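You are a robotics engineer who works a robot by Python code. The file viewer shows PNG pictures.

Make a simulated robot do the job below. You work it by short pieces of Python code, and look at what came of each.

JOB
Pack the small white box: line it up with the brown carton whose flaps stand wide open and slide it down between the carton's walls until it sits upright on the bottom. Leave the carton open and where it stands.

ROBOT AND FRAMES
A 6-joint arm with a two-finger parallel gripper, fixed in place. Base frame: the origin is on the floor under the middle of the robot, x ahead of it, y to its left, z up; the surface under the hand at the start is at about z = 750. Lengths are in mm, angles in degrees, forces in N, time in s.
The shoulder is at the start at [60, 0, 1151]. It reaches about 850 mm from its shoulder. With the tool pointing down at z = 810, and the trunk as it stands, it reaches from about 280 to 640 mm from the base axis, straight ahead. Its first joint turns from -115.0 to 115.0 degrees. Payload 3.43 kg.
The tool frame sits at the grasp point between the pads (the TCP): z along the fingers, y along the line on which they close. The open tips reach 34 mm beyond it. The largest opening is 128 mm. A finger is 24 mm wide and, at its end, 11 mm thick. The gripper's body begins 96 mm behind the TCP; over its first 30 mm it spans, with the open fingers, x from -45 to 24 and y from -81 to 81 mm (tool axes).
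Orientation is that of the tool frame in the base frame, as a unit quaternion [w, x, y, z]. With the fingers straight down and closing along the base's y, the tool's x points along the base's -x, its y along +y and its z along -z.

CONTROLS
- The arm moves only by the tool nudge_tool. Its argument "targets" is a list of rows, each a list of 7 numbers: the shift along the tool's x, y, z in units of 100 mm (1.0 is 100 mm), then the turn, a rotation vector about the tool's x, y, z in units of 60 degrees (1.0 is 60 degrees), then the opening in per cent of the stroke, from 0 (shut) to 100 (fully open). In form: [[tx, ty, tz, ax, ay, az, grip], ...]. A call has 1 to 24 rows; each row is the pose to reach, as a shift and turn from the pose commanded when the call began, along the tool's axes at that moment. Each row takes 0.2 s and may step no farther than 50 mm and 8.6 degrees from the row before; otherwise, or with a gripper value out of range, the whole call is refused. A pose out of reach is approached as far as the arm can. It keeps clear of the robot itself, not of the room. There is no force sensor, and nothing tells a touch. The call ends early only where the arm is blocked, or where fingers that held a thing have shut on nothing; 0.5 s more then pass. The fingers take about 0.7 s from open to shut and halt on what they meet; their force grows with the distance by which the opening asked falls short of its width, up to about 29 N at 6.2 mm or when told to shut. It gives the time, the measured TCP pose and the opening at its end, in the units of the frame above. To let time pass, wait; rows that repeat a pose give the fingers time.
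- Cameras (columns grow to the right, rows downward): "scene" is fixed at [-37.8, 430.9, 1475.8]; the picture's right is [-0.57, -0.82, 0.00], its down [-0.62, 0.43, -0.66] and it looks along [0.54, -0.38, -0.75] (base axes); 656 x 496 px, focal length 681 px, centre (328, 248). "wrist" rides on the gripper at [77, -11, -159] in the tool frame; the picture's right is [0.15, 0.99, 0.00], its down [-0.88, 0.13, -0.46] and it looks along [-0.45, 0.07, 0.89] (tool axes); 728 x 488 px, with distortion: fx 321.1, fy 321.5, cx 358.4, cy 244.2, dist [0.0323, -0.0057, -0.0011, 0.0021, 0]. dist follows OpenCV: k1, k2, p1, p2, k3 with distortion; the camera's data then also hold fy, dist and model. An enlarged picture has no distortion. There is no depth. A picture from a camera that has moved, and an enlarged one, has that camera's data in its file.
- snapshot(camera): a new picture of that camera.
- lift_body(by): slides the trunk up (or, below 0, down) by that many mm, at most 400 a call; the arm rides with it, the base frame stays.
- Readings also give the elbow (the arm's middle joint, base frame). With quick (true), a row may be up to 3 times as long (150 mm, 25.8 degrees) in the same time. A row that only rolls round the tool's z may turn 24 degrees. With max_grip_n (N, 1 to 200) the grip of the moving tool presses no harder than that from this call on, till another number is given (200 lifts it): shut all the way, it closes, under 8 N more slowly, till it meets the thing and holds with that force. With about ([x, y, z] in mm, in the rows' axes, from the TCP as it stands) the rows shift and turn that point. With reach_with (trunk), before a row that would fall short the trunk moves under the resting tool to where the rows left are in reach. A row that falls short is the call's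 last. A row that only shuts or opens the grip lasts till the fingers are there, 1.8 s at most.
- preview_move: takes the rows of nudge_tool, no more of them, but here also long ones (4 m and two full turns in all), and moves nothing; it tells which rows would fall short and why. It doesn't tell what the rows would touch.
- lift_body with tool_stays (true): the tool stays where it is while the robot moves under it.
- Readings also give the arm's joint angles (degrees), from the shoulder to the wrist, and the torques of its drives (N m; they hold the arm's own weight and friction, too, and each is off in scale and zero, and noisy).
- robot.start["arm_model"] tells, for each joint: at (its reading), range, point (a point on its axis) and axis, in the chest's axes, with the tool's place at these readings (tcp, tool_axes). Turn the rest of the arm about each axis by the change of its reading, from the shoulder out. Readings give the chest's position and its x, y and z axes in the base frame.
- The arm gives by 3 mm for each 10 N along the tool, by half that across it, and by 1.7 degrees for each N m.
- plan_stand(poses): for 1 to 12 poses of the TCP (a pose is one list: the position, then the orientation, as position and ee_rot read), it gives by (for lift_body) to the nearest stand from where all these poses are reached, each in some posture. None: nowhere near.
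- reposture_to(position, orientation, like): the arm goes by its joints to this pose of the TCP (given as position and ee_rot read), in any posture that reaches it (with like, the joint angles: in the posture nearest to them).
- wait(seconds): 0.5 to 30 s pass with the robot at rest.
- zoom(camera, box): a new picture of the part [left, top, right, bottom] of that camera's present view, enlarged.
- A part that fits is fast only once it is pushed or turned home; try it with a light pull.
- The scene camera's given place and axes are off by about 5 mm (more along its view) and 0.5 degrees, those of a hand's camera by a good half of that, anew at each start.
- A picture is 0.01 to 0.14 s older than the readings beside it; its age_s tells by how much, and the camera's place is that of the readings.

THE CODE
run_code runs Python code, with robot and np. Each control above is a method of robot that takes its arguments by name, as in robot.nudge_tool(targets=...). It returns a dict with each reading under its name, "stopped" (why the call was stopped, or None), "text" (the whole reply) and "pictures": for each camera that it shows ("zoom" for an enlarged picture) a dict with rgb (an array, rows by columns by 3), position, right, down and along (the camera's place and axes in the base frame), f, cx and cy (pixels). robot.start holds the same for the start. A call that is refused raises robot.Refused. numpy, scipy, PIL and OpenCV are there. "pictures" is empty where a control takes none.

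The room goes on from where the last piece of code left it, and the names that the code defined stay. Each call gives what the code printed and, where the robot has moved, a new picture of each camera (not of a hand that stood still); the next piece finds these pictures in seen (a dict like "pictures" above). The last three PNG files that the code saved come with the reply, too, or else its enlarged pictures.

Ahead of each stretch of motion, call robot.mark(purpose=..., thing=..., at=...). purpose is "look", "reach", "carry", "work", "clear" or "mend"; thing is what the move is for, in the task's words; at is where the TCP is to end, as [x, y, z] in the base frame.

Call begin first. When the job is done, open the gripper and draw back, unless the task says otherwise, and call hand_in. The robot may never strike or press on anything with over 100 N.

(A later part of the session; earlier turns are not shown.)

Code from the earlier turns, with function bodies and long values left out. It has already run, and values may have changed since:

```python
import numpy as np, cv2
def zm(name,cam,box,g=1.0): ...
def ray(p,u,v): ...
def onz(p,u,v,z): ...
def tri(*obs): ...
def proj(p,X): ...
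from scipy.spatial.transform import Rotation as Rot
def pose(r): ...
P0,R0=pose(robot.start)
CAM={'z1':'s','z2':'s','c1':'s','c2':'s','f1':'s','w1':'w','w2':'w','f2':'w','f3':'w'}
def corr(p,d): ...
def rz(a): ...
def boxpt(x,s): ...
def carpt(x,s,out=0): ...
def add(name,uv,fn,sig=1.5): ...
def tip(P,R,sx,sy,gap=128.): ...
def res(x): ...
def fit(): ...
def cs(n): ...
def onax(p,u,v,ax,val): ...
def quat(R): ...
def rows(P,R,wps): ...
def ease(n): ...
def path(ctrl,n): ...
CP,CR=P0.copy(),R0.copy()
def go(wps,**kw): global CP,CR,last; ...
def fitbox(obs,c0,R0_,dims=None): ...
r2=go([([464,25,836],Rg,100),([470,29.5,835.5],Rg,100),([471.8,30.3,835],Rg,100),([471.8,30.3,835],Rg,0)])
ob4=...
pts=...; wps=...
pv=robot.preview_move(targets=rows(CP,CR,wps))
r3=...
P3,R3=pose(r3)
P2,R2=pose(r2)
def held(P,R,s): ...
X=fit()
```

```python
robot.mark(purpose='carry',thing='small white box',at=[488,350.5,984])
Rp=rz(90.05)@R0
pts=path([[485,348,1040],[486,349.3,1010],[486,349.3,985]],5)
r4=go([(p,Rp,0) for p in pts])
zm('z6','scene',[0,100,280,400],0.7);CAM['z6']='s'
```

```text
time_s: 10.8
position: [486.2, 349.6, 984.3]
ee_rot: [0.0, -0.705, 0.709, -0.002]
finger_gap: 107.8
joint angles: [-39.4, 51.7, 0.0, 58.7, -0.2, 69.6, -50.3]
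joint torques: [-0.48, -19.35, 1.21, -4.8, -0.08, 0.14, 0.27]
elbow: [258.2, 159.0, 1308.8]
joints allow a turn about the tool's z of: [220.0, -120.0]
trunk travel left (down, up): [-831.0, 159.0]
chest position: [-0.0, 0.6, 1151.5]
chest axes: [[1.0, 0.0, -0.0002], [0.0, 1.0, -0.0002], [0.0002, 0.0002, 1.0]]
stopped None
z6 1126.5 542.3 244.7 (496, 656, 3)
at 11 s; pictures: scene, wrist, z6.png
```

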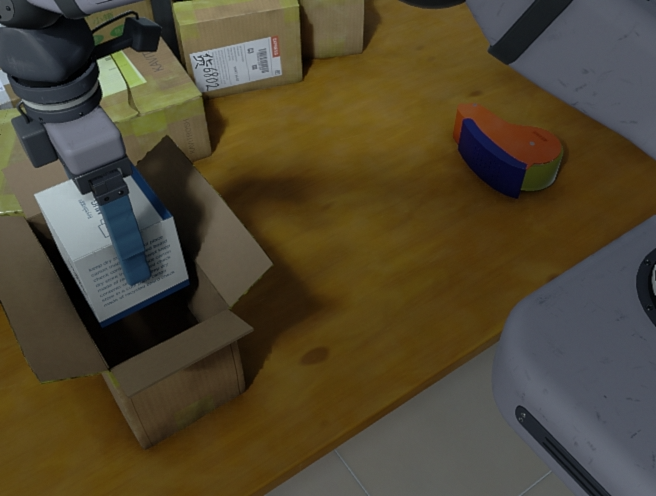

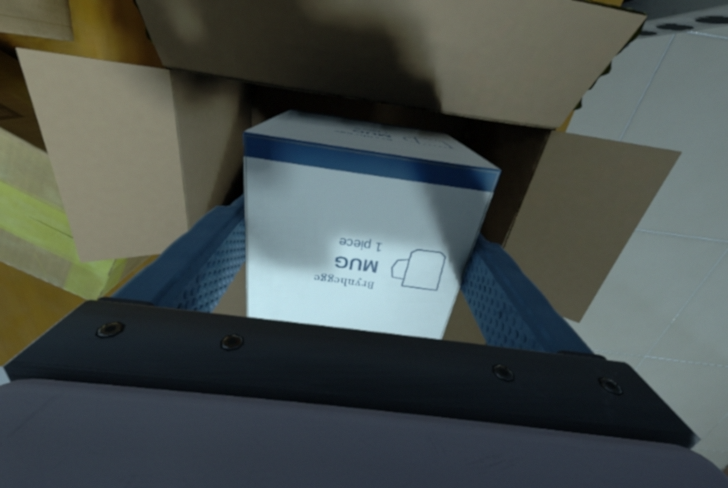

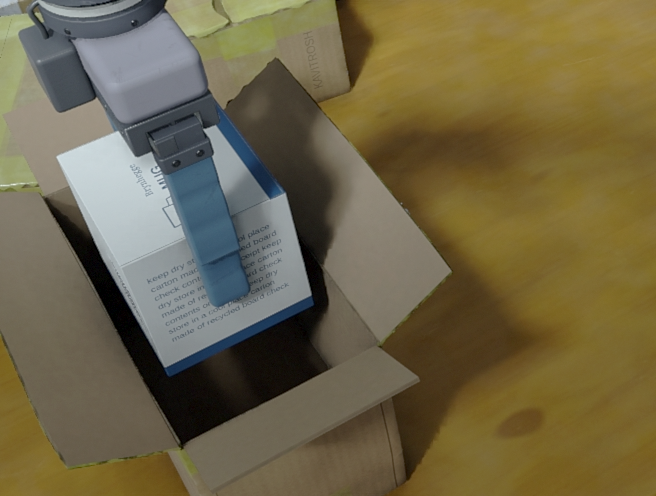

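```python
robot.mark(purpose='carry',thing='small white box',at=[486,350.3,836])
pts=path([[486,349.3,985],[486,350.2,920],[486,350.2,836]],12)
r5=go([(p,Rp,0) for p in pts])
zm('z7','scene',[0,130,280,430],0.6);CAM['z7']='s'
```

```text
time_s: 13.5
position: [485.1, 352.1, 840.6]
ee_rot: [0.001, -0.706, 0.708, 0.0]
finger_gap: 107.8
joint angles: [-39.6, 66.4, 0.0, 59.1, -0.1, 54.6, -50.3]
joint torques: [-0.58, -15.01, 1.3, -2.44, 0.03, -0.62, 0.2]
elbow: [282.8, 180.7, 1239.4]
joints allow a turn about the tool's z of: [220.0, -120.0]
trunk travel left (down, up): [-831.0, 159.0]
chest position: [-1.3, -0.4, 1151.2]
chest axes: [[1.0, 0.0, 0.0008], [0.0, 1.0, 0.0006], [-0.0008, -0.0006, 1.0]]
stopped None
z7 1126.5 542.3 195.1 (496, 656, 3)
at 14 s; pictures: scene, wrist, z7.png
```

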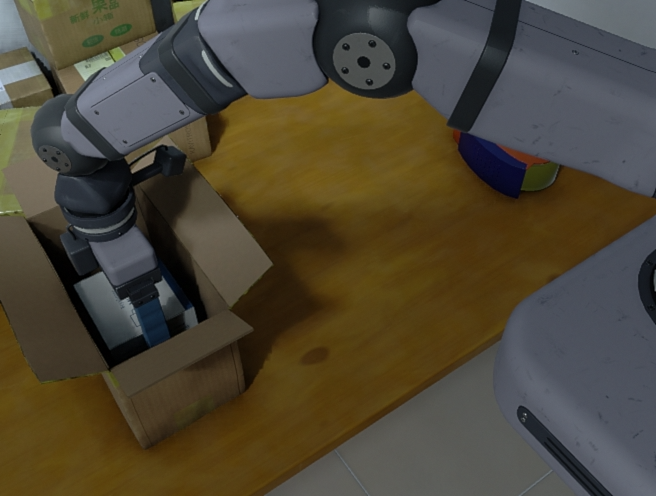

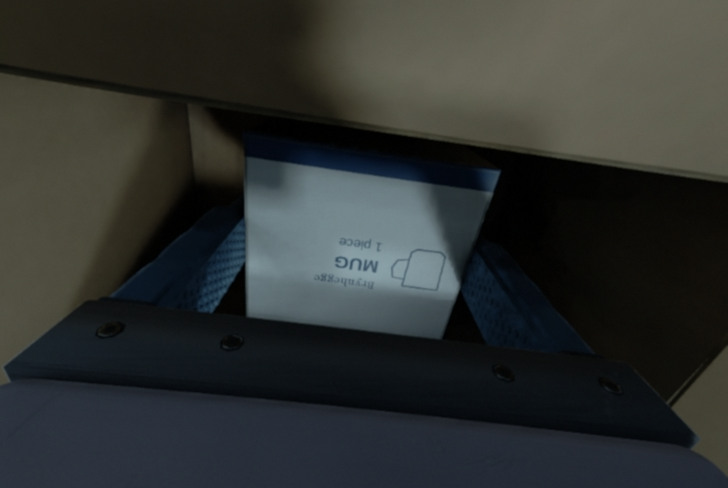

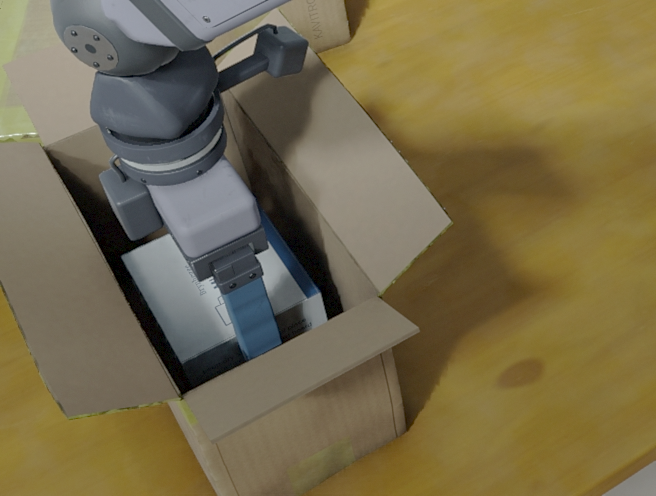

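```python
robot.mark(purpose='clear',thing='small white box',at=[486,350.2,1045])
pts=path([[486,350.2,836],[486,350.2,1045]],9)
r6=go([([486,350.2,836],Rp,100)]+[(p,Rp,100) for p in pts])
zm('z8','scene',[0,130,280,430],0.6);CAM['z8']='s'
zm('w8','wrist',[190,40,540,260],0.6);CAM['w8']='w'
```

```text
time_s: 16.1
position: [486.0, 351.8, 1043.1]
ee_rot: [0.001, -0.706, 0.708, -0.001]
finger_gap: 127.8
joint angles: [-39.6, 49.1, 0.0, 52.1, -0.1, 78.8, -50.4]
joint torques: [-0.16, -16.51, 1.02, -3.84, -0.08, 0.14, 0.33]
elbow: [250.0, 157.5, 1319.8]
joints allow a turn about the tool's z of: [220.0, -120.0]
trunk travel left (down, up): [-831.0, 159.0]
chest position: [-0.2, -1.4, 1150.8]
chest axes: [[1.0, 0.0, 0.0001], [0.0, 1.0, 0.0001], [-0.0001, -0.0001, 1.0]]
stopped None
z8 1126.5 542.3 195.1 (496, 656, 3)
w8 674.0 351.6 437.1 (485, 728, 3)
at 16 s; pictures: scene, wrist, z8.png, w8.png
```

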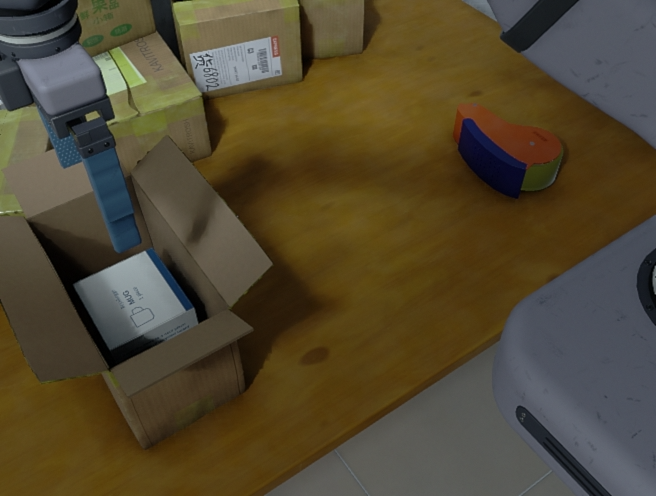

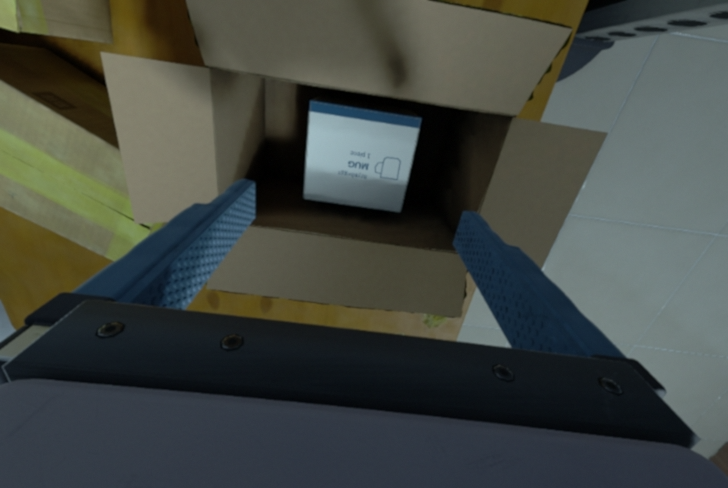

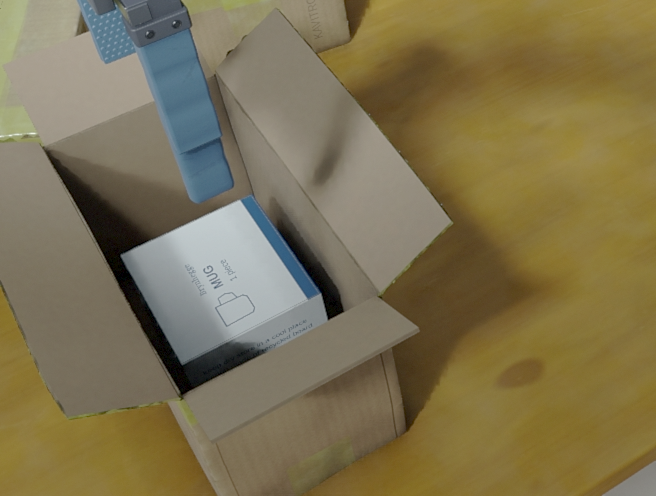

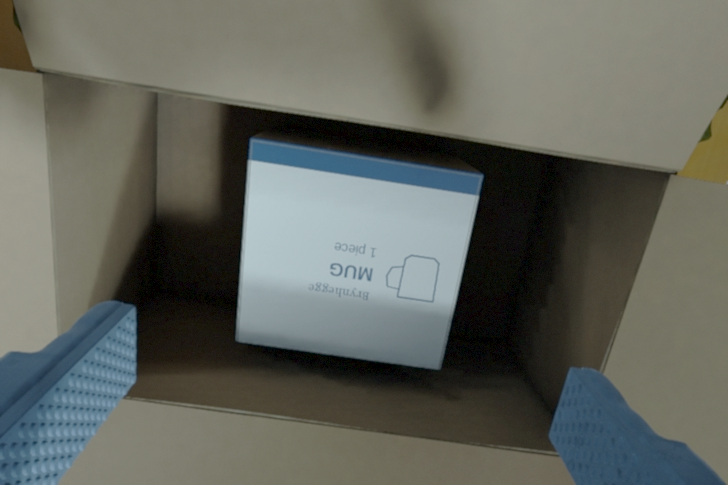

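```python
for a,b in [((251,194),(250,138)),((321,293),(483,174)),((182,365),(441,369)),((121,256),(236,341))]:
    print(tri((cs('z8'),*a),(cs('w8'),*b)))
```

```text
(array([541.24, 303.49, 857.73]), [0.3, 0.3])
(array([430.27, 302.63, 858.48]), [0.0, 0.0])
(array([429.59, 402.93, 858.05]), [0.1, 0.1])
(array([540.9 , 403.56, 856.48]), [0.2, 0.2])
at 16 s; pictures: none, as the robot has not moved
```

Request:
hand_in()

```text
Handed in.
```

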